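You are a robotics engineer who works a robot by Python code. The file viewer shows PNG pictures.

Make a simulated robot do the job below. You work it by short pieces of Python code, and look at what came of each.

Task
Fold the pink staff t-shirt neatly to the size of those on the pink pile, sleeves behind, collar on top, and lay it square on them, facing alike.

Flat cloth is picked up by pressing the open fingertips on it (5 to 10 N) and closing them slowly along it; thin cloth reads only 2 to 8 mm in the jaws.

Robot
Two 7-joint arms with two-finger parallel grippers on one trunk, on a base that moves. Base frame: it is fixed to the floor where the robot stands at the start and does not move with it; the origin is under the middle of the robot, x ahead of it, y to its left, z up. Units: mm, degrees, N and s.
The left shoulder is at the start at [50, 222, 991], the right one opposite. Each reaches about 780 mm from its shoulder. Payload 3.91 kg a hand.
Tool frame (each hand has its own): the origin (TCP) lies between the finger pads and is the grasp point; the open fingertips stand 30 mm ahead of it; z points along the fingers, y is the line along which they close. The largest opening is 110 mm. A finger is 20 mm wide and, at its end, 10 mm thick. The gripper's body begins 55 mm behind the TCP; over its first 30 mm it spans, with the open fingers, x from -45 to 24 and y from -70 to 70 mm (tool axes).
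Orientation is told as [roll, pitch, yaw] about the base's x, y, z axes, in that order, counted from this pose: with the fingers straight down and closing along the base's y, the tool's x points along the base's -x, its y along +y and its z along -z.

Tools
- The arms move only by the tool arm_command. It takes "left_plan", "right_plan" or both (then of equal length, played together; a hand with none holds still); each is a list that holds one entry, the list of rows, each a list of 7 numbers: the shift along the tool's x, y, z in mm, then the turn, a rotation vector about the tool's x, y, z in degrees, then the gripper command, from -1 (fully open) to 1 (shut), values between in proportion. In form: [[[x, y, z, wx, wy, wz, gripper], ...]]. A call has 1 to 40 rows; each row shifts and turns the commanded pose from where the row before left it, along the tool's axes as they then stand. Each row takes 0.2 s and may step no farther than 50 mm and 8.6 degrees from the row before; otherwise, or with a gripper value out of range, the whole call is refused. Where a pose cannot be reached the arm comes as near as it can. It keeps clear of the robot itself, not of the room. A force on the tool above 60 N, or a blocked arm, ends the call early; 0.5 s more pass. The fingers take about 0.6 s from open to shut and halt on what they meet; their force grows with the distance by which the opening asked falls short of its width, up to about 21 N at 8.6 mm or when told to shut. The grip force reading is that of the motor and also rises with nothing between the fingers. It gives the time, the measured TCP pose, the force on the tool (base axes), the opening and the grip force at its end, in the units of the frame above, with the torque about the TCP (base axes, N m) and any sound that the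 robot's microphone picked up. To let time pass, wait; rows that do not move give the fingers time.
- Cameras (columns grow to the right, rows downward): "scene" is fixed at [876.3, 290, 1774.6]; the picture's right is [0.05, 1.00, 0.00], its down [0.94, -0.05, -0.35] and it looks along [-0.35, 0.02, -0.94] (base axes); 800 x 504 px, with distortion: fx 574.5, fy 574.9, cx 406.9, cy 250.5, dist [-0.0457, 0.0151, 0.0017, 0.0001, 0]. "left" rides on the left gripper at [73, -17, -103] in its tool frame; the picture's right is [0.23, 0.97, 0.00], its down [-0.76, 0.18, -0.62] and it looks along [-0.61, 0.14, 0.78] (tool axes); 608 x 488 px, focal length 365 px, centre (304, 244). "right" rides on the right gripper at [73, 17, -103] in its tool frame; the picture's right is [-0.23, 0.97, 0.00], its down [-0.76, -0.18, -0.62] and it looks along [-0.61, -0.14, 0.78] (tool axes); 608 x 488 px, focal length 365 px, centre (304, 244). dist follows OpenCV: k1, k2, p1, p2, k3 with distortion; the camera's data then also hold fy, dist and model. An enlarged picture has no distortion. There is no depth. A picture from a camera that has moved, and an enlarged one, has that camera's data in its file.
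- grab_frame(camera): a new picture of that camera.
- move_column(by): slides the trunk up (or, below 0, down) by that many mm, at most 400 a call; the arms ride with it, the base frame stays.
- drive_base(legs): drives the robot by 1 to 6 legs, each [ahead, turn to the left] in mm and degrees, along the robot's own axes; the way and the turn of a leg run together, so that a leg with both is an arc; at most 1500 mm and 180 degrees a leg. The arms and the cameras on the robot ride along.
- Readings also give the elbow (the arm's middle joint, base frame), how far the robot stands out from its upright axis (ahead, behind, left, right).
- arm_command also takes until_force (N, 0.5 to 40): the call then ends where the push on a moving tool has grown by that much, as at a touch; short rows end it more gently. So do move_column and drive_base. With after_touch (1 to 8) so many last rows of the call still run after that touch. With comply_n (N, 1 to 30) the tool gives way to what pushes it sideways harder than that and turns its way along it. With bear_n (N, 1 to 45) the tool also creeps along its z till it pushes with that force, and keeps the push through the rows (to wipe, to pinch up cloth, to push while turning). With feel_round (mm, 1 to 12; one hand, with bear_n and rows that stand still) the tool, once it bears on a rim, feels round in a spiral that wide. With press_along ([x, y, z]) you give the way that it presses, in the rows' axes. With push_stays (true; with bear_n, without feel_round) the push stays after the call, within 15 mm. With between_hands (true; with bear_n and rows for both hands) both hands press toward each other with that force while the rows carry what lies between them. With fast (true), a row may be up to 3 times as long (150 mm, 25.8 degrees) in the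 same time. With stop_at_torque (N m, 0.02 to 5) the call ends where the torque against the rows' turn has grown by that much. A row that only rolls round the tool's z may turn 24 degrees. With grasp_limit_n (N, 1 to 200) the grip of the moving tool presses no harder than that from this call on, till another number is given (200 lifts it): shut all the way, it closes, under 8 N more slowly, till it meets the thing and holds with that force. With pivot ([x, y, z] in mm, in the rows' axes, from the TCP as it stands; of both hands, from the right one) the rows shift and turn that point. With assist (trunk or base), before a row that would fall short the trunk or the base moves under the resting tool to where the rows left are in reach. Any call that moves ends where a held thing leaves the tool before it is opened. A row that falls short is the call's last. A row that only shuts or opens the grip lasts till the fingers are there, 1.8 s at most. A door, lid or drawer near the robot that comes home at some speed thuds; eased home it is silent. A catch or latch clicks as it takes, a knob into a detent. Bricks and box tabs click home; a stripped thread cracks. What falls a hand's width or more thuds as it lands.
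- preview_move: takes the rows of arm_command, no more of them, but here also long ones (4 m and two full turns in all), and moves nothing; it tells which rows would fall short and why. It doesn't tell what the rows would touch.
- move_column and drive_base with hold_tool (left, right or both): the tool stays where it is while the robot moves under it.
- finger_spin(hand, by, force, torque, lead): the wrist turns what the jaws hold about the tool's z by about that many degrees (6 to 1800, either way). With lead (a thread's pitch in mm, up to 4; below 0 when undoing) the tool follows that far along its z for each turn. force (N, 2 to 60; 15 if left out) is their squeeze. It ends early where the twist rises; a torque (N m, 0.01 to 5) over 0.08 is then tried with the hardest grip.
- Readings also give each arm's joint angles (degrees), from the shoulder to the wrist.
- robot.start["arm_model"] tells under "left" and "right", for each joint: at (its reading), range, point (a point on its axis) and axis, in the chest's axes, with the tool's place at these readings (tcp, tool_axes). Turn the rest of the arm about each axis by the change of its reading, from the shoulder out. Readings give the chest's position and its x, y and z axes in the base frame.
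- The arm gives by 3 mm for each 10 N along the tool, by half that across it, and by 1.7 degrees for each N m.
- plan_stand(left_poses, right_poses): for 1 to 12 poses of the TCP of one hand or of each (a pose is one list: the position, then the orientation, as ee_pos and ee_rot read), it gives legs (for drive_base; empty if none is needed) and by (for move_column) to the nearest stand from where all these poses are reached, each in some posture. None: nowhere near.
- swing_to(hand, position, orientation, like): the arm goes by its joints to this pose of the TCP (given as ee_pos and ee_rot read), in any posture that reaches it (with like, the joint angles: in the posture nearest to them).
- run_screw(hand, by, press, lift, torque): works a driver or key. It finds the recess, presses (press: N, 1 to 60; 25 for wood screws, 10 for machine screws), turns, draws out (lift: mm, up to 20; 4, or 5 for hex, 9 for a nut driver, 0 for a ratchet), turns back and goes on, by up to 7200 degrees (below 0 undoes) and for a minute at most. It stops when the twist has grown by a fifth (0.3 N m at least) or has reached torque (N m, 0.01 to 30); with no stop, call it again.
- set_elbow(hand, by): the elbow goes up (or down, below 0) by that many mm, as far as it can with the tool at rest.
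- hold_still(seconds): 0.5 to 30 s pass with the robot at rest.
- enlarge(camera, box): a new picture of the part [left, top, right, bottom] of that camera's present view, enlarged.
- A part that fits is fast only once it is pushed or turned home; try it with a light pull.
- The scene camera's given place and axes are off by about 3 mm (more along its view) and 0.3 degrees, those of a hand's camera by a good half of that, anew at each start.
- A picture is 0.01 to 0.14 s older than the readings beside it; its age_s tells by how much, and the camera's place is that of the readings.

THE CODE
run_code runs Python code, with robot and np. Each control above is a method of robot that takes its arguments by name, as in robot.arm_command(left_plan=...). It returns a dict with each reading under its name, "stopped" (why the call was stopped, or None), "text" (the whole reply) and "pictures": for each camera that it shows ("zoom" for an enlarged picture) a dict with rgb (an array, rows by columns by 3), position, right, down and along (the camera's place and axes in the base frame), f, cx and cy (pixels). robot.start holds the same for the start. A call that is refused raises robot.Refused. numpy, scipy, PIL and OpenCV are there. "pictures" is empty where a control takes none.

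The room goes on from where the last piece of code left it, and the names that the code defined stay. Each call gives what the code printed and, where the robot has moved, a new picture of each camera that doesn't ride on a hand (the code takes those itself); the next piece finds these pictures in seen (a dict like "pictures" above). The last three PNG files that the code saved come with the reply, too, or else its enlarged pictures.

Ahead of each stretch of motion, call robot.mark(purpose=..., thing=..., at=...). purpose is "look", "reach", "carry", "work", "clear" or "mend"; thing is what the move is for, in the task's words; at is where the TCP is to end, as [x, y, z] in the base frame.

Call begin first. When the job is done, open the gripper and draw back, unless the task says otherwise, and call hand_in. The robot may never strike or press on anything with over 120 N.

Request:
begin()

```text
The code runs in /workdir/runs/start0.
time_s: 0.0
left_ee_pos: [284.3, 335.0, 1035.8]
left_ee_rot: [-0.1, 0.0, 0.0]
left_wrist_force: [0.0, 0.0, 0.0]
left_moment: [0.0, 0.0, 0.0]
left_width: 110.0
left_grasp_force: 0.1
left_joint angles: [10.1, 121.7, 20.7, 114.6, 132.5, -101.6, 32.2]
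left_elbow: [40.0, 472.0, 1154.0]
right_ee_pos: [340.9, 17.0, 1099.2]
right_ee_rot: [0.0, 0.0, 0.1]
right_wrist_force: [0.0, 0.0, 0.0]
right_moment: [0.0, 0.0, 0.0]
right_width: 110.0
right_grasp_force: 0.1
right_joint angles: [145.3, 7.3, -103.5, 78.0, -35.7, 98.0, -112.3]
right_elbow: [223.0, -241.0, 1233.0]
trunk travel left (down, up): [-233.0, 249.0]
robot x, y, heading: [0.4, -1.6, -0.1]
stands out: [390.0, 290.0, 550.0, 300.0]
chest position: [0.0, -0.0, 991.2]
chest axes: [[1.0, 0.0, 0.0], [0.0, 1.0, 0.0], [0.0, 0.0, 1.0]]
at 0 s; pictures: scene
```

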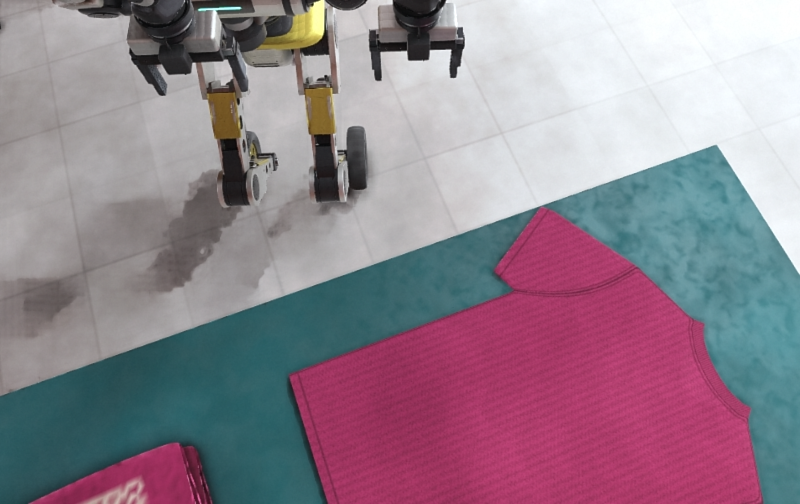

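```python
import numpy as np, cv2
from PIL import Image
print(robot.start.keys())
for k,v in robot.start.items():
    if k not in('pictures','text'): print(k, v)
def save(p,name):
    Image.fromarray(p['rgb']).save(name)
P={}
for c in ['scene','left','right']:
    r=robot.grab_frame(camera=c)
    p=r['pictures'][c]; P[c]=p
    print(c,{k:v for k,v in p.items() if k!='rgb'})
    save(p,c+'.png')
```

```text
dict_keys(['stopped', 'text', 'time_s', 'left_ee_pos', 'left_ee_rot', 'left_wrist_force', 'left_moment', 'left_width', 'left_grasp_force', 'left_joint angles', 'left_elbow', 'right_ee_pos', 'right_ee_rot', 'right_wrist_force', 'right_moment', 'right_width', 'right_grasp_force', 'right_joint angles', 'right_elbow', 'trunk travel left (down, up)', 'robot x, y, heading', 'stands out', 'chest position', 'chest axes', 'pictures', 'arm_model'])
stopped None
time_s 0.0
left_ee_pos [284.3, 335.0, 1035.8]
left_ee_rot [-0.1, 0.0, 0.0]
left_wrist_force [0.0, 0.0, 0.0]
left_moment [0.0, 0.0, 0.0]
left_width 110.0
left_grasp_force 0.1
left_joint angles [10.1, 121.7, 20.7, 114.6, 132.5, -101.6, 32.2]
left_elbow [40.0, 472.0, 1154.0]
right_ee_pos [340.9, 17.0, 1099.2]
right_ee_rot [0.0, 0.0, 0.1]
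right_wrist_force [0.0, 0.0, 0.0]
right_moment [0.0, 0.0, 0.0]
right_width 110.0
right_grasp_force 0.1
right_joint angles [145.3, 7.3, -103.5, 78.0, -35.7, 98.0, -112.3]
right_elbow [223.0, -241.0, 1233.0]
trunk travel left (down, up) [-233.0, 249.0]
robot x, y, heading [0.4, -1.6, -0.1]
stands out [390.0, 290.0, 550.0, 300.0]
chest position [0.0, -0.0, 991.2]
chest axes [[1.0, 0.0, 0.0], [0.0, 1.0, 0.0], [0.0, 0.0, 1.0]]
arm_model {'left': {'at': [10.06, 121.69, 20.65, 114.59, 132.52, -101.59, 32.23], 'range': [[-66.0, 170.0], [-23.0, 147.0], [-147.0, 147.0], [2.0, 144.0], [-164.0, 164.0], [-115.0, 115.0], [-172.0, 172.0]], 'point': [[50.0, 157.8, 0.0], [50.0, 222.2, 0.0], [41.8, 298.2, 46.2], [40.1, 471.8, 163.1], [122.0, 437.5, 194.9], [284.2, 335.2, 234.5], [284.2, 335.1, 179.5]], 'axis': [[0.0, -1.0, 0.0], [0.9846, 0.0, 0.1746], [0.0917, -0.8509, -0.5172], [0.4863, 0.4915, -0.7224], [-0.8283, 0.5225, -0.2021], [-0.5337, -0.8457, 0.0009], [-0.0005, 0.0014, 1.0]], 'slides': [False, False, False, False, False, False, False], 'tcp': [284.3, 335.0, 44.5], 'tool_axes': [[-1.0, 0.0004, -0.0005], [0.0004, 1.0, -0.0014], [0.0005, -0.0014, -1.0]]}, 'right': {'at': [145.3, 7.26, -103.5, 78.02, -35.72, 97.98, -112.27], 'range': [[-66.0, 170.0], [-23.0, 147.0], [-147.0, 147.0], [2.0, 144.0], [-164.0, 164.0], [-115.0, 115.0], [-172.0, 172.0]], 'point': [[50.0, -157.8, 0.0], [50.0, -222.2, 0.0], [100.4, -233.5, 72.8], [223.3, -240.6, 242.1], [267.7, -162.5, 270.9], [340.8, 17.1, 298.0], [340.8, 17.1, 243.0]], 'axis': [[0.0, -1.0, 0.0], [0.8221, 0.0, -0.5693], [0.5647, -0.1264, 0.8155], [-0.7826, 0.2316, 0.5778], [0.3735, 0.9173, 0.1382], [-0.9262, 0.3771, -0.0005], [0.0002, -0.0008, -1.0]], 'slides': [False, False, False, False, False, False, False], 'tcp': [340.9, 17.0, 108.0], 'tool_axes':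 [[-1.0, -0.002, -0.0002], [-0.002, 1.0, -0.0008], [0.0002, -0.0008, -1.0]]}}
scene {'position': array([ 876.3,  290. , 1774.6]), 'right': array([0.0511, 0.9987, 0.    ]), 'down': array([ 0.9365, -0.0479, -0.3475]), 'along': array([-0.347 ,  0.0178, -0.9377]), 'f': 574.5, 'cx': 406.9, 'cy': 250.5, 'fy': 574.9, 'dist': array([-0.0457,  0.0151,  0.0017,  0.0001,  0.    ]), 'model': 'radial', 'age_s': 0.036}
left {'position': array([ 212.1,  318.2, 1139.4]), 'right': array([-0.2269,  0.9739, -0.0018]), 'down': array([0.7607, 0.1783, 0.6241]), 'along': array([ 0.6081,  0.1402, -0.7814]), 'f': 364.7, 'cx': 304.0, 'cy': 244.0, 'age_s': 0.053}
right {'position': array([ 268.2,   34.2, 1202.9]), 'right': array([ 2.252e-01,  9.743e-01, -5.000e-04]), 'down': array([ 0.7611, -0.1756,  0.6244]), 'along': array([ 0.6083, -0.141 , -0.7811]), 'f': 364.7, 'cx': 304.0, 'cy': 244.0, 'age_s': 0.056}
at 0 s; pictures: scene.png, left.png, right.png
```

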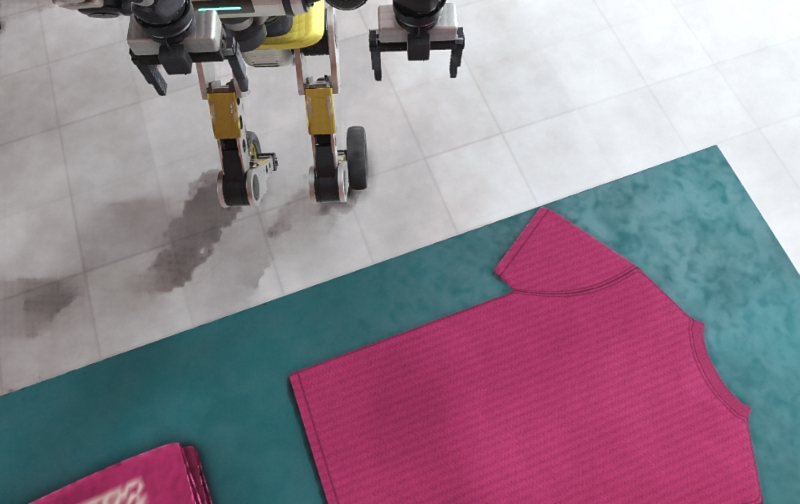

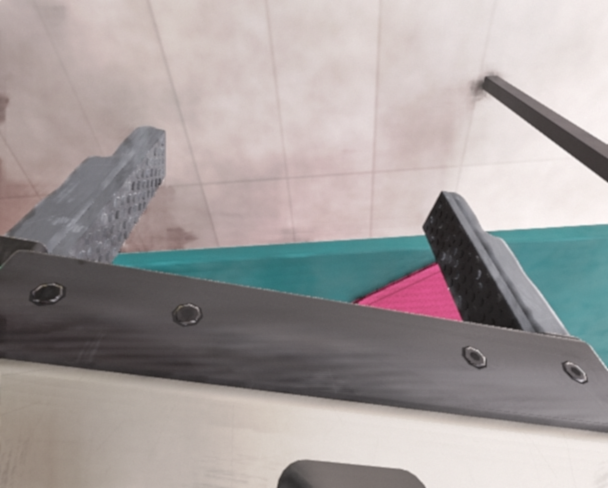

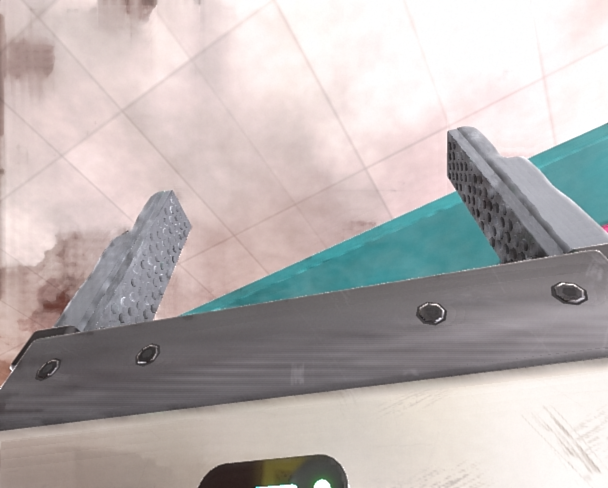

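```python
def Kd(p):
    K=np.array([[p['f'],0,p['cx']],[0,p.get('fy',p['f']),p['cy']],[0,0,1.]])
    d=np.array(p.get('dist',np.zeros(5)),float)
    return K,d
def Rm(p): return np.array([p['right'],p['down'],p['along']],float)
def ray(p,u,v):
    K,d=Kd(p)
    q=cv2.undistortPoints(np.array([[[u,v]]],float),K,d)[0,0]
    r=Rm(p).T@np.array([q[0],q[1],1.]); return np.array(p['position'],float),r/np.linalg.norm(r)
def hit(p,u,v,z):
    o,r=ray(p,u,v); return o+r*(z-o[2])/r[2]
def proj(p,X):
    X=np.atleast_2d(np.array(X,float)); K,d=Kd(p)
    c=(X-p['position'])@Rm(p).T
    x=c[:,0]/c[:,2]; y=c[:,1]/c[:,2]; r2=x*x+y*y
    k=1+d[0]*r2+d[1]*r2*r2+d[4]*r2**3
    xd=x*k+2*d[2]*x*y+d[3]*(r2+2*x*x); yd=y*k+d[2]*(r2+2*y*y)+2*d[3]*x*y
    uv=np.stack([K[0,0]*xd+K[0,2],K[1,1]*yd+K[1,2]],1)
    uv[c[:,2]<=1]=-1e4
    return uv
def tri(obs):
    A=np.zeros((3,3));b=np.zeros(3);rs=[]
    for p,u,v in obs:
        o,r=ray(p,u,v); M=np.eye(3)-np.outer(r,r);A+=M;b+=M@o;rs.append((o,M))
    X=np.linalg.solve(A,b); return X,[round(float(np.linalg.norm(M@(X-o))),1) for o,M in rs]
np.set_printoptions(precision=1,suppress=True)
print(tri([(P['scene'],544,206),(P['left'],440,264)]))
print(tri([(P['scene'],496,272),(P['left'],355,302)]))
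for z in (700,750,800,850,900):
    print(z,'scene edge',hit(P['scene'],0,396,z),hit(P['scene'],717,145,z))
    print('   left',hit(P['left'],120,255,z),hit(P['left'],607,225,z),' right',hit(P['right'],190,314,z),hit(P['right'],607,124,z))
r=robot.enlarge(camera='scene',box=[0,380,260,504]); save(r['pictures']['zoom'],'z1.png')
r=robot.enlarge(camera='scene',box=[560,240,800,504]); save(r['pictures']['zoom'],'z2.png')
r=robot.enlarge(camera='scene',box=[440,170,680,320]); save(r['pictures']['zoom'],'z3.png')
```

```text
(array([454.2, 551.6, 819.1]), [12.0, 12.0])
(array([562.7, 468.7, 796.2]), [2.6, 2.6])
700 scene edge [ 726.9 -460.2  700. ] [268.2 996.1 700. ]
   left [642.2 118.7 700. ] [416.8 824.8 700. ]  right [ 788.5 -330.4  700. ] [545.9 404.3 700. ]
750 scene edge [ 733.8 -425.3  750. ] [296.5 963.2 750. ]
   left [593.2 141.4 750. ] [393.5 767.1 750. ]  right [ 736.8 -294.1  750. ] [518.3 367.5 750. ]
800 scene edge [ 740.8 -390.4  800. ] [324.8 930.4 800. ]
   left [544.3 164.1 800. ] [370.3 709.5 800. ]  right [ 685.1 -257.9  800. ] [490.7 330.7 800. ]
850 scene edge [ 747.7 -355.5  850. ] [353.1 897.5 850. ]
   left [495.4 186.8 850. ] [347.  651.8 850. ]  right [ 633.3 -221.6  850. ] [463.1 293.9 850. ]
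900 scene edge [ 754.7 -320.6  900. ] [381.4 864.7 900. ]
   left [446.4 209.5 900. ] [323.7 594.2 900. ]  right [ 581.6 -185.4  900. ] [435.5 257.1 900. ]
at 0 s; pictures: z1.png, z2.png, z3.png
```

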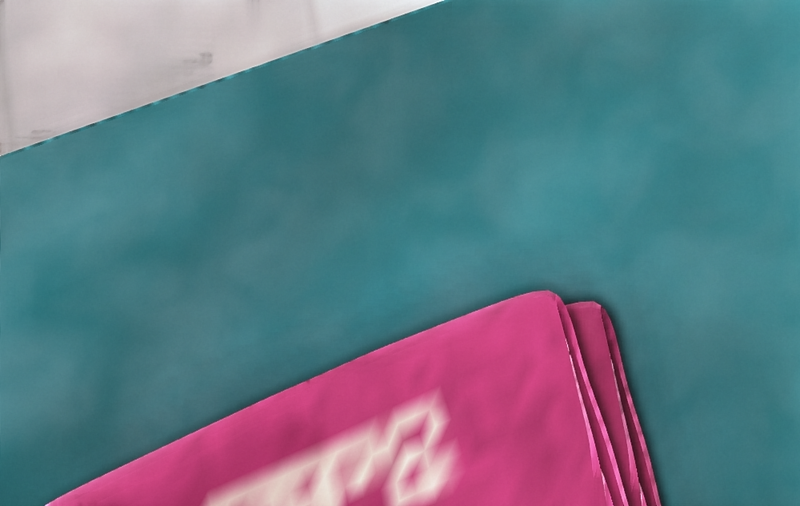

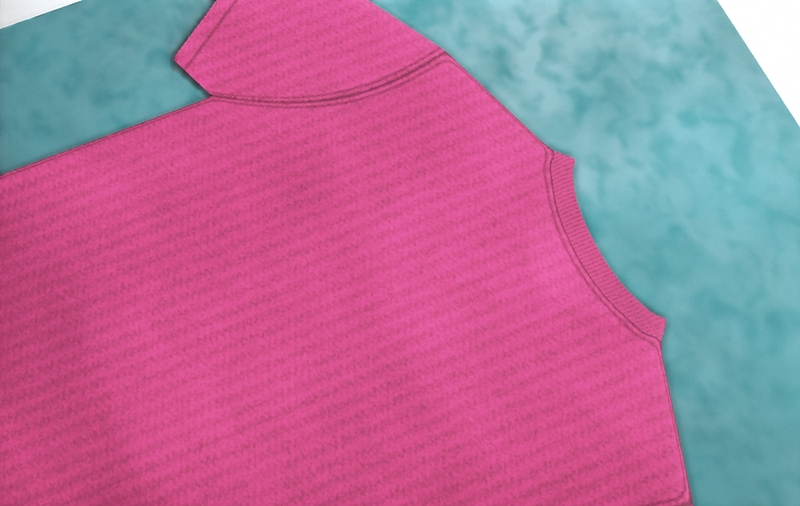

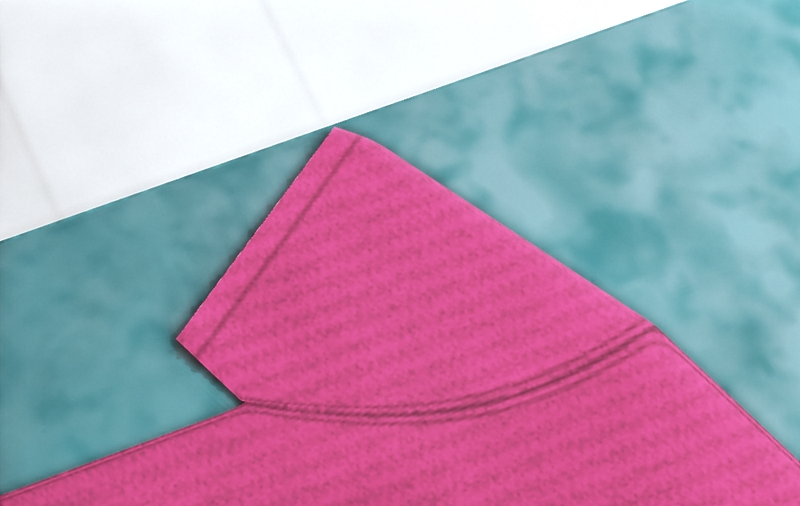

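```python
ZT=797.
a=hit(P['scene'],0,396,ZT); b=hit(P['scene'],717,145,ZT); c=hit(P['scene'],799,274,ZT)
print(a,b,c, np.degrees(np.arctan2(-(b-a)[0],(b-a)[1])), np.degrees(np.arctan2((c-b)[1],(c-b)[0])))
TH=np.arctan2(-(b-a)[0],(b-a)[1])
def setT(th):
    global EU,EV
    EU=np.array([np.cos(th),np.sin(th),0]); EV=np.array([-np.sin(th),np.cos(th),0])
setT(TH)
def toT(X): X=np.array(X,float); return np.array([X@EU,X@EV,X[...,2]]).T
def frT(u,v,z): return u*EU+v*EV+np.array([0,0,z])
def ortho(p,z,ur=(500,1500),vr=(-700,900),s=0.7,grid=100,name=None,draw=True):
    # picture: up = away from robot (u), left = +v
    W=int((vr[1]-vr[0])*s);H=int((ur[1]-ur[0])*s)
    jj,ii=np.meshgrid(np.arange(W),np.arange(H))
    V=vr[1]-jj/s;U=ur[1]-ii/s
    X=U[...,None]*EU+V[...,None]*EV+np.array([0,0,z])
    uv=proj(p,X.reshape(-1,3)).reshape(H,W,2).astype(np.float32)
    im=cv2.remap(p['rgb'],uv[...,0],uv[...,1],cv2.INTER_CUBIC)
    im=np.ascontiguousarray(im)
    if draw:
        ov=im.copy()
        for u in range(int(np.ceil(ur[0]/grid))*grid,int(ur[1])+1,grid):
            y=int(round((ur[1]-u)*s));cv2.line(ov,(0,y),(W,y),(255,255,0),1)
        for v in range(int(np.ceil(vr[0]/grid))*grid,int(vr[1])+1,grid):
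            x=int(round((vr[1]-v)*s));cv2.line(ov,(x,0),(x,H),(255,255,0),1)
        im=cv2.addWeighted(im,0.75,ov,0.25,0)
        for u in range(int(np.ceil(ur[0]/grid))*grid,int(ur[1])+1,grid):
            cv2.putText(im,str(u),(2,int((ur[1]-u)*s)-2),0,0.4,(255,255,0),1)
        for v in range(int(np.ceil(vr[0]/grid))*grid,int(vr[1])+1,grid):
            cv2.putText(im,str(v),(int((vr[1]-v)*s)+2,12),0,0.4,(255,255,0),1)
    if name: Image.fromarray(im).save(name)
    return im
ortho(P['scene'],ZT,name='o.png');
pts={'hem near':(289.5,376),'armpit':(513,291),'cuff low':(493.5,272),'cuff top':(541,207),'shoulder':(637,267),'neck near':(704,323.5),'neck far':(751,410),'neck near base':(693,319),'neck far base':(748,418),'hem edge':(327,503),'far shoulder':(762,501),'pile corner':(180,443),'tab a':(0,396),'tab b':(717,145)}
for k,(u,v) in pts.items(): print(k,hit(P['scene'],u,v,ZT),toT(hit(P['scene'],u,v,ZT)))
```

```text
[ 740.4 -392.5  797. ] [323.1 932.4 797. ] [ 595.7 1019.3  797. ] 17.480858756560377 17.700893742523863
hem near [729.2  99.6 797. ] [ 725.5 -124.1  797. ]
armpit [600.4 492.3 797. ] [720.6 289.2 797. ]
cuff low [563.4 461.4 797. ] [676.  270.9 797. ]
cuff top [440.5 563.8 797. ] [589.6 405.4 797. ]
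shoulder [567.2 722.4 797. ] [758.1 518.7 797. ]
neck near [676.8 821.6 797. ] [892.3 580.4 797. ]
neck far [826.8 868.2 797. ] [1049.4  579.8  797. ]
neck near base [667.8 803.8 797. ] [878.4 566.1 797. ]
neck far base [839.2 859.9 797. ] [1058.7  568.1  797. ]
hem edge [930.  161.6 797. ] [ 935.6 -125.3  797. ]
far shoulder [966.5 850.9 797. ] [1177.5  521.3  797. ]
pile corner [829.1 -77.8 797. ] [ 767.4 -323.2  797. ]
tab a [ 740.4 -392.5  797. ] [ 588.3 -596.7  797. ]
tab b [323.1 932.4 797. ] [588.3 792.2 797. ]
at 0 s; pictures: o.png
```

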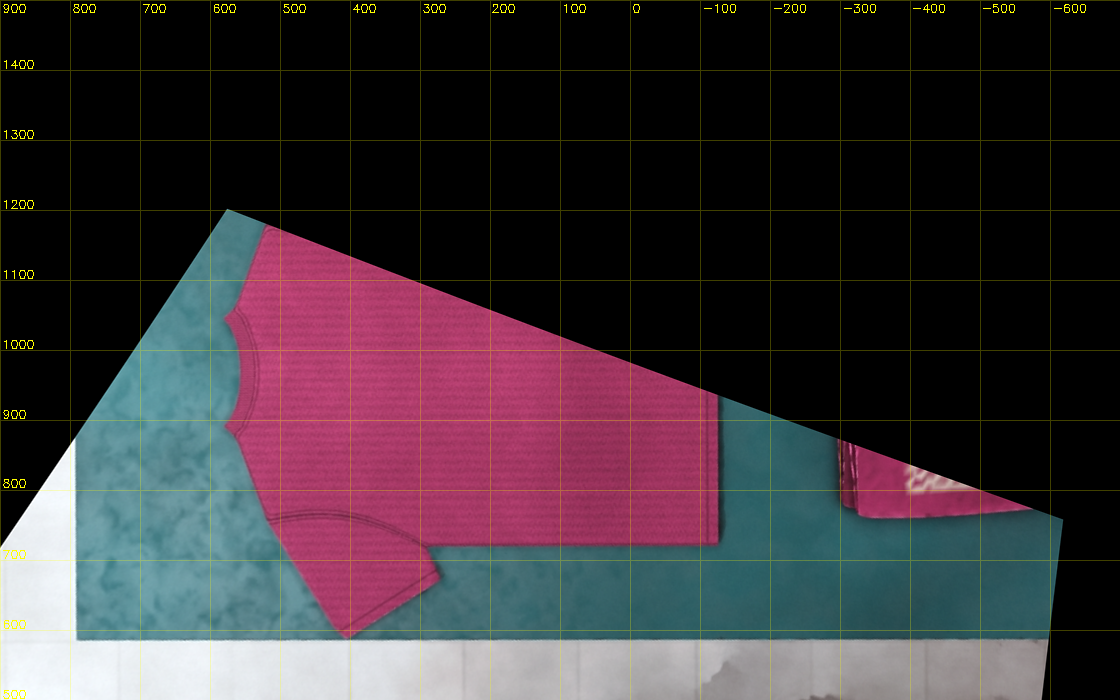

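```python
print('leg foot',toT(hit(P['left'],488,85,0)))
for z in (300,500,700,770): print(z,toT(hit(P['left'],607,165,z)))
for nm,(u,v) in {'knee R':(235,205),'knee L':(328,200),'wheel L':(357,157),'yellow':(290,48),'white':(270,66),'chest':(220,17)}.items():
    print(nm,[ (z,hit(P['scene'],u,v,z)[:2].round()) for z in (100,300,400,600,750,900,1000)])
r=robot.enlarge(camera='scene',box=[120,0,480,226]); save(r['pictures']['zoom'],'z1.png')
r=robot.enlarge(camera='left',box=[330,180,608,340]); save(r['pictures']['zoom'],'z2.png')
import inspect
print([m for m in dir(robot) if not m.startswith('_')])
for pose in ([1217,-124],[1351,405],[1070,405],[935,-124]):
    X=frT(pose[0],pose[1],ZT+30)
    r=robot.plan_stand(left_poses=[list(X)+[0,0,17.5]])
    print(pose,r['text'])
```

```text
leg foot [644.6 758.    0. ]
300 [770.2 964.  300. ]
500 [657.7 791.5 500. ]
700 [545.1 618.9 700. ]
770 [505.7 558.5 770. ]
knee R [(100, array([  72., -223.])), (300, array([ 168., -161.])), (400, array([ 216., -131.])), (600, array([312., -70.])), (750, array([384., -24.])), (900, array([456.,  22.])), (1000, array([504.,  53.]))]
knee L [(100, array([71., 77.])), (300, array([167., 102.])), (400, array([215., 115.])), (600, array([311., 141.])), (750, array([383., 160.])), (900, array([455., 179.])), (1000, array([504., 191.]))]
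wheel L [(100, array([-82., 173.])), (300, array([ 33., 187.])), (400, array([ 90., 194.])), (600, array([204., 208.])), (750, array([290., 219.])), (900, array([376., 229.])), (1000, array([433., 236.]))]
yellow [(100, array([-544.,  -60.])), (300, array([-374.,  -18.])), (400, array([-289.,    3.])), (600, array([-120.,   45.])), (750, array([ 7., 76.])), (900, array([135., 107.])), (1000, array([219., 128.]))]
white [(100, array([-468., -129.])), (300, array([-308.,  -79.])), (400, array([-227.,  -54.])), (600, array([-67.,  -4.])), (750, array([54., 33.])), (900, array([174.,  71.])), (1000, array([254.,  96.]))]
chest [(100, array([-704., -325.])), (300, array([-515., -251.])), (400, array([-421., -215.])), (600, array([-232., -141.])), (750, array([-90., -86.])), (900, array([ 51., -31.])), (1000, array([145.,   6.]))]
['Refused', 'start']
[1217, -124] legs: [[0.0, -8.1], [530.3, 0.0], [0.0, -21.9]]
by: -100.0
[1351, 405] legs: [[0.0, 60.6], [1376.8, 0.0], [0.0, -150.6]]
by: -100.0
[1070, 405] legs: [[0.0, 45.0], [530.3, 0.0], [0.0, -60.0]]
by: -100.0
[935, -124] legs: [[0.0, -9.5], [456.2, 0.0], [0.0, 9.5]]
by: 0.0
at 0 s; pictures: scene, z1.png, z2.png
```

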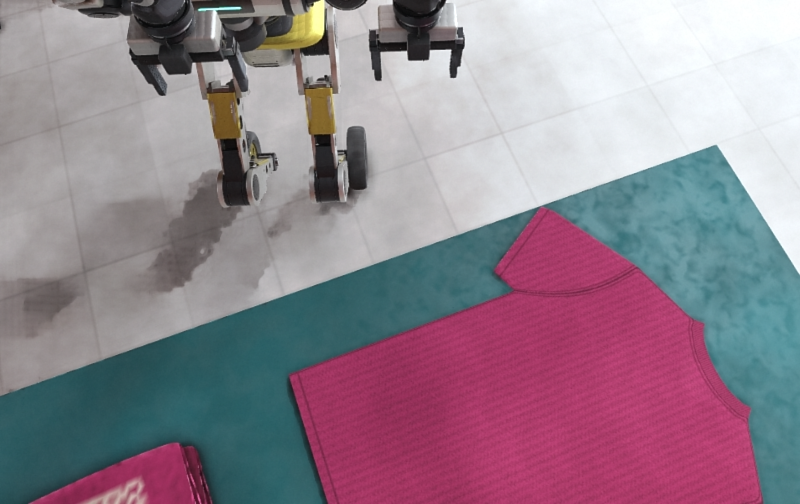

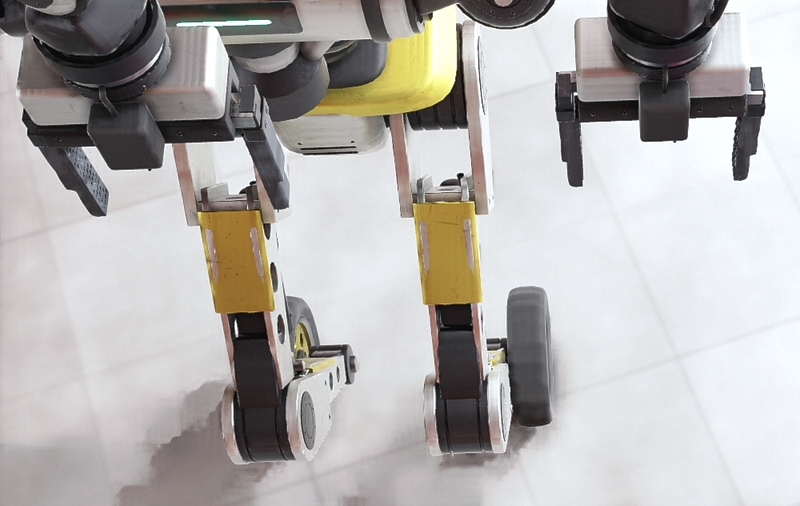

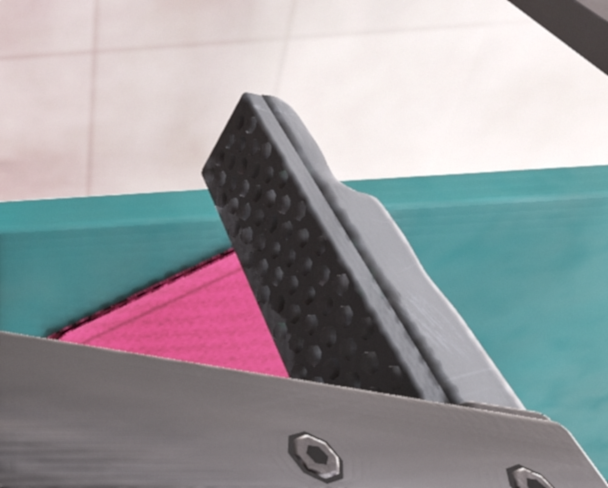

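```python
from scipy.spatial.transform import Rotation as Rot
S=dict(robot.start)
def upd(r,show=True):
    global S
    for k,v in r.items():
        if k not in('pictures',): S[k]=v
    if show:
        print('t',S['time_s'],'stopped:',r.get('stopped'))
        for h in('left','right'):
            print(' ',h,'T',toT(S[h+'_ee_pos']),'rot',S[h+'_ee_rot'],'F',S[h+'_wrist_force'],'w',S[h+'_width'],'g',S[h+'_grasp_force'],'q',S[h+'_joint angles'],'elb',toT(S[h+'_elbow']))
        b=S['robot x, y, heading']; print('  base T',toT([b[0],b[1],0])[:2],'hdg',round(b[2]-np.degrees(TH),1),'chest z',S['chest position'][2],'out',S['stands out'])
    return r
def legs_to(u,v,hdgT,back=False):
    b=S['robot x, y, heading']; X=frT(u,v,0); d=X[:2]-np.array(b[:2]); a=np.degrees(np.arctan2(d[1],d[0])); L=np.linalg.norm(d)
    if back: a+=180; L=-L
    w=lambda x:(x+180)%360-180
    return [[0,float(w(a-b[2]))],[float(L),0],[0,float(w(hdgT+np.degrees(TH)-a))]]
lg=legs_to(160,110,0); print(lg)
robot.mark(purpose='reach',thing='pink staff t-shirt',at=list(frT(444,445,1036)))
r=upd(robot.drive_base(legs=lg)); print(r['text'])
def snap(cams=('left','right'),sv=True):
    out={}
    for c in cams:
        p=robot.grab_frame(camera=c)['pictures'][c]; out[c]=p
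        if sv: save(p,c+'.png')
    return out
P1=snap()
```

```text
[[0, 52.471129571526006], [195.18352232750703, 0], [0, -34.89027081496562]]
t 5.7 stopped: None
  left T [ 440.2  445.7 1035.8] rot [-0.1, 0.0, 17.4] F [-1.9, -0.1, -0.8] w 110.0 g 0.0 q [10.0, 121.7, 20.7, 114.5, 132.5, -101.6, 32.2] elb [ 195.9  582.  1155. ]
  right T [ 496.6  127.1 1098.8] rot [0.0, 0.0, 17.6] F [1.7, -0.4, -0.1] w 110.0 g 0.1 q [145.2, 7.4, -103.4, 78.2, -35.8, 98.0, -112.2] elb [ 379.2 -130.9 1233. ]
  base T [152.1 108.4] hdg 0.2 chest z 991.2 out [390.0, 290.0, 550.0, 310.0]
time_s: 5.7
left_ee_pos: [286.0, 557.4, 1035.8]
left_ee_rot: [-0.1, 0.0, 17.4]
left_wrist_force: [-1.9, -0.1, -0.8]
left_moment: [0.18, -0.39, 0.06]
left_width: 110.0
left_grasp_force: 0.0
left_joint angles: [10.0, 121.7, 20.7, 114.5, 132.5, -101.6, 32.2]
left_elbow: [12.0, 614.0, 1155.0]
right_ee_pos: [435.5, 270.4, 1098.8]
right_ee_rot: [0.0, 0.0, 17.6]
right_wrist_force: [1.7, -0.4, -0.1]
right_moment: [0.06, 0.21, 0.06]
right_width: 110.0
right_grasp_force: 0.1
right_joint angles: [145.2, 7.4, -103.4, 78.2, -35.8, 98.0, -112.2]
right_elbow: [401.0, -11.0, 1233.0]
trunk travel left (down, up): [-233.0, 249.0]
robot x, y, heading: [112.5, 149.1, 17.7]
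stands out: [390.0, 290.0, 550.0, 310.0]
chest position: [115.2, 152.4, 991.2]
chest axes: [[0.9538, 0.3003, 0.0], [-0.3003, 0.9538, -0.0001], [0.0, 0.0001, 1.0]]
at 6 s; pictures: scene, left.png, right.png
```

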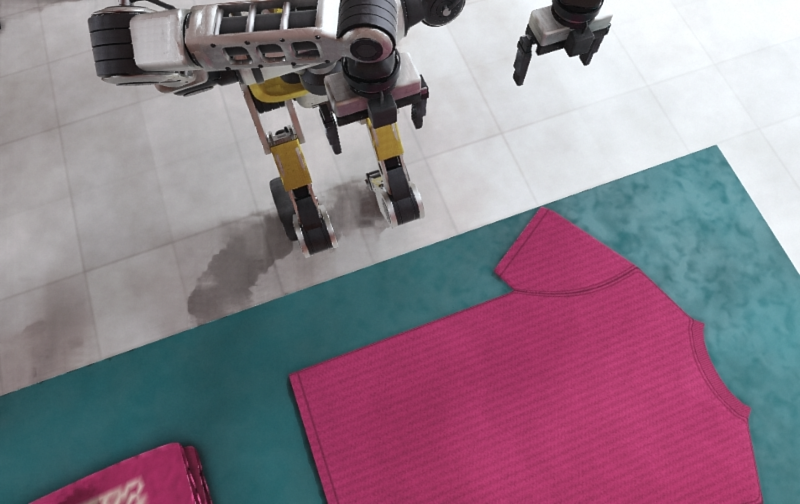

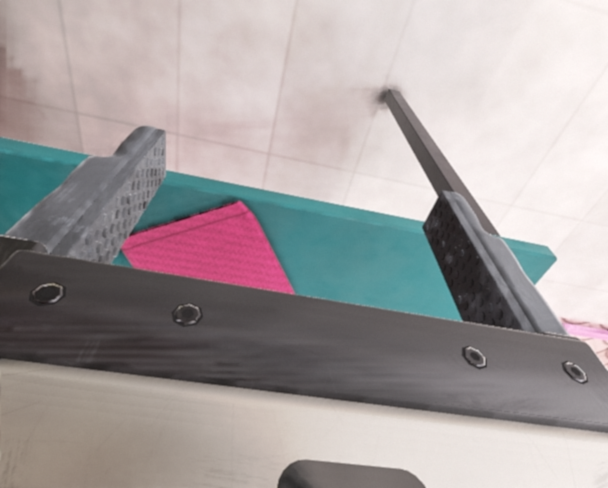

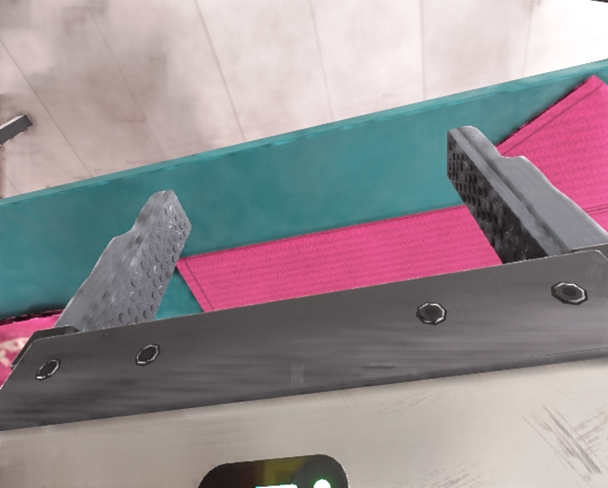

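```python
for nm,obs in {'cuff top':[(P['scene'],541.5,207.5),(P1['left'],240,201.5),(P1['right'],596,75)],
 'cuff low':[(P['scene'],493.5,272),(P1['left'],121,244)],
 'hem':[(P['scene'],289.5,376),(P1['right'],177,261)],
 'table corner':[(P['scene'],717,145),(P1['left'],556,259)]}.items():
    X,e=tri(obs); print(nm,toT(X),e)
print('right leg foot',toT(hit(P1['right'],26,122,0)))
# arm model
AM=robot.start['arm_model']
def fk(h,q):
    m=AM[h]; R=np.eye(3); t=np.zeros(3); pts=[]
    for i in range(7):
        ax=np.array(m['axis'][i],float); ax/=np.linalg.norm(ax); p=np.array(m['point'][i],float)
        pts.append(R@p+t)
        Ri=Rot.from_rotvec(ax*np.radians(q[i]-m['at'][i])).as_matrix()
        t=R@(p-Ri@p)+t; R=R@Ri
    return R@np.array(m['tcp'])+t, R@np.array(m['tool_axes']).T, np.array(pts)
for h in('left','right'):
    p,R,pts=fk(h,S[h+'_joint angles']); print(p,R.round(2)); print(np.linalg.norm(pts[3]-pts[1]),np.linalg.norm(pts[5]-pts[3]),np.linalg.norm(p-pts[5]))
R0=np.diag([-1.,1,-1])
def R_of(rpy): return Rot.from_euler('xyz',rpy,degrees=True).as_matrix()@R0
def rpy_of(R): return Rot.from_matrix(R@R0.T).as_euler('xyz',degrees=True)
def RT(yaw=0,tu=0,tv=0):
    # hand down, yawed (table frame), then fingers leaned toward +u by tu and toward +v by tv (deg)
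    return (Rot.from_rotvec([0,0,TH])*Rot.from_rotvec(np.radians([tv,-tu,0]))*Rot.from_rotvec([0,0,np.radians(yaw)])).as_matrix()@R0
def cur(h): return np.array(S[h+'_ee_pos'],float),R_of(S[h+'_ee_rot'])
from scipy.spatial.transform import Slerp
from scipy.interpolate import CubicSpline, PchipInterpolator
def rows_from(h,poses,grips,start=None):
    p,R=start if start is not None else cur(h); out=[]
    for (q,Q),g in zip(poses,grips):
        d=R.T@(q-p); w=Rot.from_matrix(R.T@Q).as_rotvec(degrees=True)
        out.append([float(x) for x in list(d)+list(w)+[g]]); p,R=q,Q
    return out
def G(w): return float(np.clip(1-2*w/110.,-1,1))
def path(h,way,n,g0,g1=None,ease=True,start=None,ts=None):
    # way: list of (pos,R); smooth path from the present pose
    st=start if start is not None else cur(h)
    pp=[st[0]]+[np.array(w[0],float) for w in way]; RR=[st[1]]+[w[1] for w in way]
    if ts is None:
        seg=[max(np.linalg.norm(pp[i+1]-pp[i])/50,Rot.from_matrix(RR[i].T@RR[i+1]).magnitude()/np.radians(8.6),1e-3) for i in range(len(way))]
        ts=np.r_[0,np.cumsum(seg)]
    ts=np.array(ts,float)/ts[-1]
    s=np.arange(1,n+1)/n
    if ease: s=0.6*s+0.4*(0.5-0.5*np.cos(np.pi*s))
    s=np.clip(s,0,1)
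    f=PchipInterpolator(ts,np.array(pp)); sl=Slerp(ts,Rot.from_matrix(np.array(RR)))
    poses=[(f(x),sl(x).as_matrix()) for x in s]
    g1=g0 if g1 is None else g1
    rows=rows_from(h,poses,[g0+(g1-g0)*x for x in s],start=st)
    return rows
def chk(rows): 
    a=np.array(rows); return round(float(np.linalg.norm(a[:,:3],axis=1).max()),1),round(float(np.linalg.norm(a[:,3:6],axis=1).max()),1)
for h,tgt in (('left',frT(630,400,ZT+30)),('right',frT(755,-100,ZT+30))):
    for yaw in (-90,0,90):
        rows=path(h,[(tgt,RT(yaw))],16,-1)
        r=robot.preview_move(**{h+'_plan':[rows]}); print(h,yaw,chk(rows),r['text'],[k for k in r.keys()])
```

```text
cuff top [589.2 408.9 800.7] [4.8, 0.8, 5.3]
cuff low [678.9 273.8 800.2] [4.3, 4.3]
hem [ 727.1 -121.4  798. ] [2.9, 2.9]
table corner [586.5 796.9 795.5] [2.8, 2.8]
right leg foot [ 644.5 -858.6    0. ]
[284.6 335.1  44.7] [[-1.  0.  0.]
 [ 0.  1. -0.]
 [-0. -0. -1.]]
298.3283095728784 288.6907166426403 190.00013157421915
[340.7  16.4 107.6] [[-1. -0. -0.]
 [-0.  1. -0.]
 [ 0. -0. -1.]]
298.3016264422675 288.6872830990193 190.00005261035392
left -90 (21.9, 6.9) every row is in reach ['stopped', 'text', 'every row is in reach', 'pictures']
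left 0 (21.9, 0.0) every row is in reach ['stopped', 'text', 'every row is in reach', 'pictures']
left 90 (21.9, 6.9) every row is in reach ['stopped', 'text', 'every row is in reach', 'pictures']
right -90 (33.5, 6.9) every row is in reach ['stopped', 'text', 'every row is in reach', 'pictures']
right 0 (33.5, 0.0) every row is in reach ['stopped', 'text', 'every row is in reach', 'pictures']
right 90 (33.5, 6.9) right hand would fall short: row 9, 10, 11, 12, 13, 14, 15, 16 (row 9: joint 7 at its end (1 is at the shoulder); short by 8.0 mm and 2.0 degrees; another posture of the arm reaches the last pose; with assist the robot looks for a place from which the rows are in reach) ['stopped', 'text', 'right hand would fall short', 'pictures']
at 6 s; pictures: scene
```

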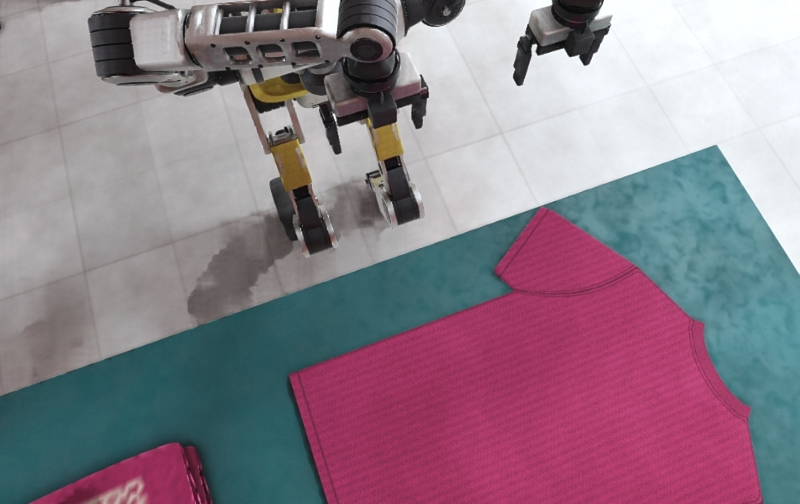

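```python
CAM={}
for h in('left','right'):
    p,R=cur(h); c=P1[h]; CAM[h]=(R.T@(c['position']-p), Rm(c)@R)
def cam_at(h,p,R):
    o,M=CAM[h]; W=M@R.T
    return dict(position=p+R@o,right=W[0],down=W[1],along=W[2],f=364.7,cx=304.,cy=244.)
pile=np.array([frT(u,v,ZT+40) for u,v in((770,-310),(770,-630),(1130,-630),(1130,-310))])
for pos,R in [((700,-130,1120),RT(-60,10,-15)),((690,-130,1150),RT(-50,15,-20)),((680,-150,1150),RT(-45,15,-15)),((700,-140,1100),RT(-60,15,-25)),((660,-140,1180),RT(-60,15,-20))]:
    p=frT(*pos); print(pos,proj(cam_at('right',p,R),pile).round().tolist())
    rows=path('right',[(p,R)],12,-1); print(chk(rows),robot.preview_move(right_plan=[rows])['text'])
```

```text
(700, -130, 1120) [[293.0, 135.0], [246.0, 268.0], [410.0, 281.0], [520.0, 180.0]]
(33.4, 6.4) every row is in reach
(690, -130, 1150) [[274.0, 83.0], [206.0, 213.0], [361.0, 242.0], [474.0, 158.0]]
(33.2, 5.7) every row is in reach
(680, -150, 1150) [[274.0, 96.0], [190.0, 227.0], [344.0, 264.0], [459.0, 184.0]]
(34.2, 5.0) every row is in reach
(700, -140, 1100) [[286.0, 82.0], [239.0, 218.0], [404.0, 226.0], [528.0, 125.0]]
(34.2, 6.7) every row is in reach
(660, -140, 1180) [[304.0, 69.0], [253.0, 210.0], [406.0, 219.0], [514.0, 112.0]]
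(32.9, 6.6) every row is in reach
at 6 s; pictures: scene
```

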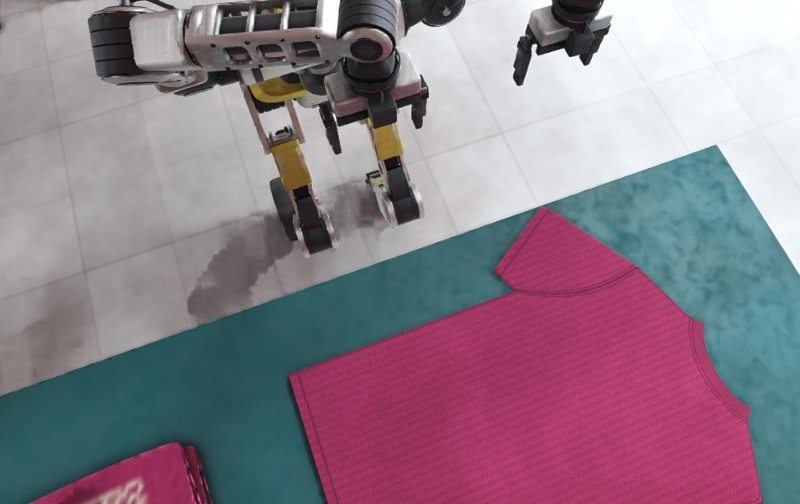

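```python
pR,RR_=frT(705,-130,1120),RT(-40,20,-22)
print(proj(cam_at('right',pR,RR_),pile).round().tolist())
pL,RL_=frT(600,410,1050),RT(-35,28,-5)
print(proj(cam_at('left',pL,RL_),[frT(1351,405,ZT),frT(1217,-125,ZT),frT(1177,520,ZT)]).round().tolist())
rr=path('right',[(pR,RR_)],12,-1); rl=path('left',[(pL,RL_)],12,-1)
pv=robot.preview_move(left_plan=[rl],right_plan=[rr]); print(chk(rr),chk(rl),pv['text'])
if 'every row' in pv['text']:
    robot.mark(purpose='reach',thing='pink staff t-shirt',at=list(pR))
    upd(robot.arm_command(left_plan=[rl],right_plan=[rr]))
    P2=snap()
```

```text
[[239.0, 63.0], [151.0, 188.0], [312.0, 232.0], [432.0, 166.0]]
[[400.0, 252.0], [182.0, 281.0], [450.0, 210.0]]
(33.7, 5.0) (16.7, 4.6) every row is in reach
t 8.6 stopped: None
  left T [ 599.8  409.9 1049.4] rot [12.9, -25.6, -20.2] F [-2.6, 1.1, -0.1] w 110.0 g 0.1 q [-12.7, 126.4, 35.4, 104.5, 118.1, -70.8, -0.9] elb [ 262.9  565.1 1169. ]
  right T [ 705.2 -130.8 1119.5] rot [-4.5, -29.3, -21.5] F [0.4, -0.3, 0.7] w 110.0 g 0.1 q [141.6, 17.8, -128.4, 59.3, -69.6, 94.7, -114.5] elb [ 395.  -187.3 1209. ]
  base T [152.1 108.4] hdg 0.2 chest z 991.0 out [610.0, 290.0, 530.0, 370.0]
at 9 s; pictures: scene, left.png, right.png
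```

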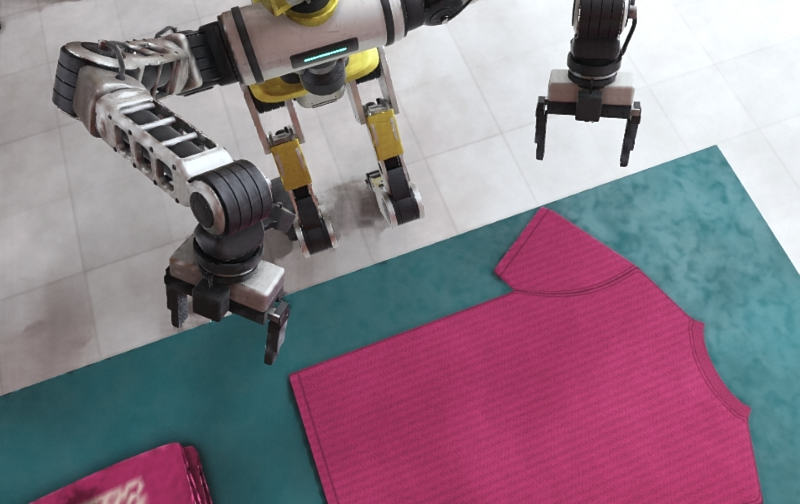

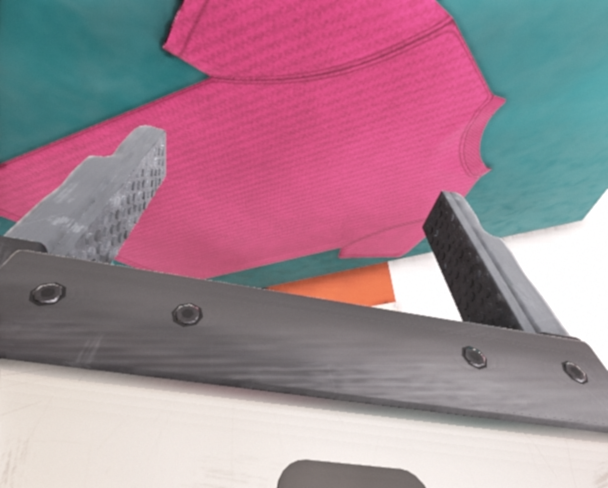

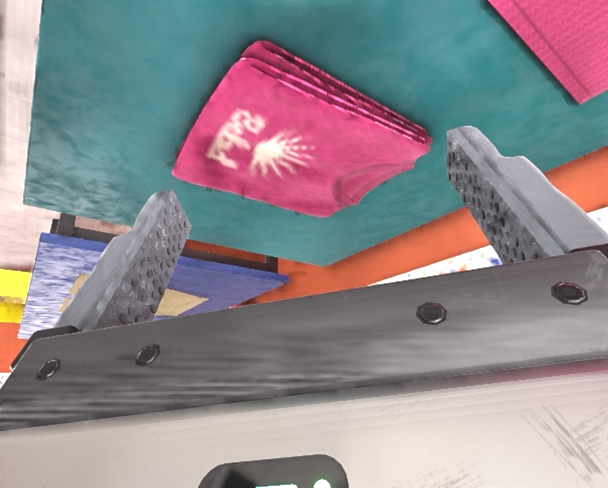

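```python
Z2=robot.enlarge(camera='right',box=[150,20,450,240])['pictures']['zoom']; save(Z2,'z1.png'); print(Z2['rgb'].shape,{k:v for k,v in Z2.items() if k!='rgb'})
ZS=robot.enlarge(camera='scene',box=[20,400,240,504])['pictures']['zoom']; save(ZS,'z2.png'); print(ZS['rgb'].shape)
for nm,(u,v) in {'far hem':(581,103),'tab far corner':(327,265),'tab near corner':(24,204),'tab far edge':(607,146),'hem':(489,0)}.items(): print(nm,toT(hit(P2['right'],u,v,ZT)))
for nm,(u,v) in {'far cuff low':(338,257),'far cuff top':(405,256),'far armpit':(341,247),'tab far corner':(583,221),'neck n':(504,98),'neck f':(490,170),'armpit':(211,77)}.items(): print(nm,toT(hit(P2['left'],u,v,ZT)))
ortho(Z2,ZT+35,ur=(700,1200),vr=(-700,-200),s=1.8,grid=50,name='o.png');
```

```text
(488, 608, 3) {'position': array([ 615.8,  152.2, 1172.9]), 'right': array([0.6, 0.8, 0. ]), 'down': array([ 0.3, -0.2,  0.9]), 'along': array([ 0.8, -0.5, -0.4]), 'f': 739.2, 'cx': 312.1, 'cy': 475.0, 'age_s': 0.055}
(506, 800, 3)
far hem [1230.1 -117.   797. ]
tab far corner [1394.5 -884.5  797. ]
tab near corner [ 593.3 -898.1  797. ]
tab far edge [1396.4 -128.4  797. ]
hem [ 963.  -119.5  797. ]
far cuff low [1291.8  268.5  797. ]
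far cuff top [1385.1  417.4  797. ]
far armpit [1235.2  290.9  797. ]
tab far corner [1401.1  809.2  797. ]
neck n [895.2 583.8 797. ]
neck f [1061.   583.9  797. ]
armpit [723.1 290.4 797. ]
at 9 s; pictures: z1.png, z2.png, o.png
```

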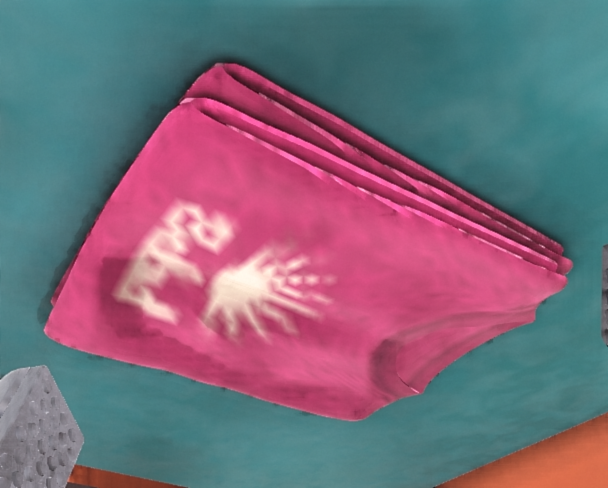

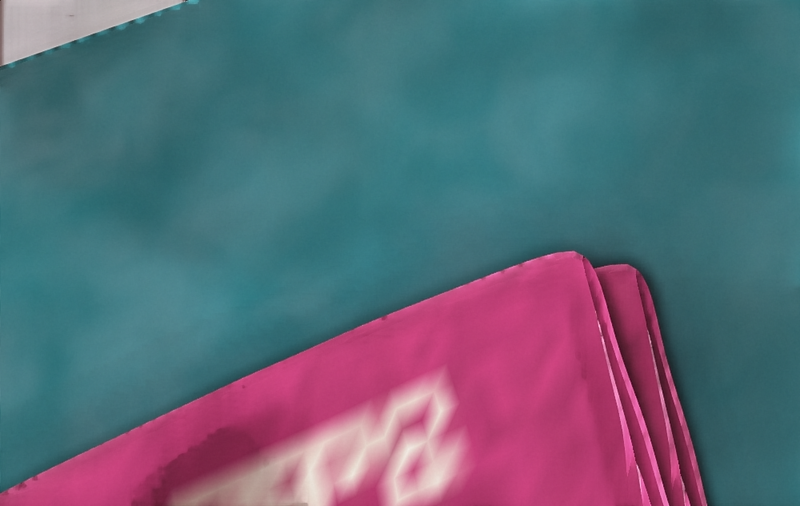

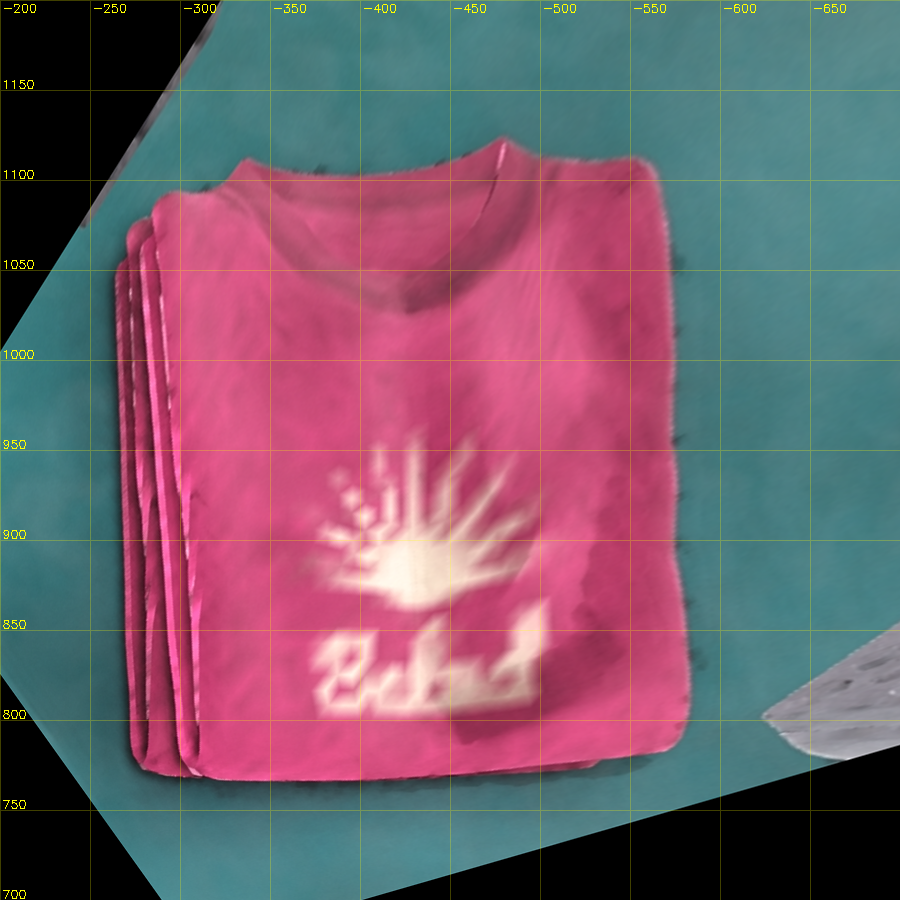

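```python
for nm,obs in {'top corner':[(ZS,575,253),(Z2,188,100)],'low corner':[(ZS,632,266),(Z2,225,65)],'B corner':[(ZS,443,372),(Z2,181,200)]}.items():
    X,e=tri(obs); print(nm,toT(X),e)
ims=[]
for z in (820,830,840):
    a=ortho(Z2,z,ur=(740,880),vr=(-600,-260),s=2.2,grid=50); b=ortho(ZS,z,ur=(740,880),vr=(-600,-260),s=2.2,grid=50)
    ims.append(np.hstack([a,b]))
Image.fromarray(np.vstack(ims)).save('o.png')
```

```text
top corner [ 772.6 -314.3  827.2] [2.9, 2.9]
low corner [ 784.7 -296.3  810.7] [3.8, 3.8]
B corner [ 801.9 -376.2  835.3] [2.4, 2.4]
at 9 s; pictures: o.png
```

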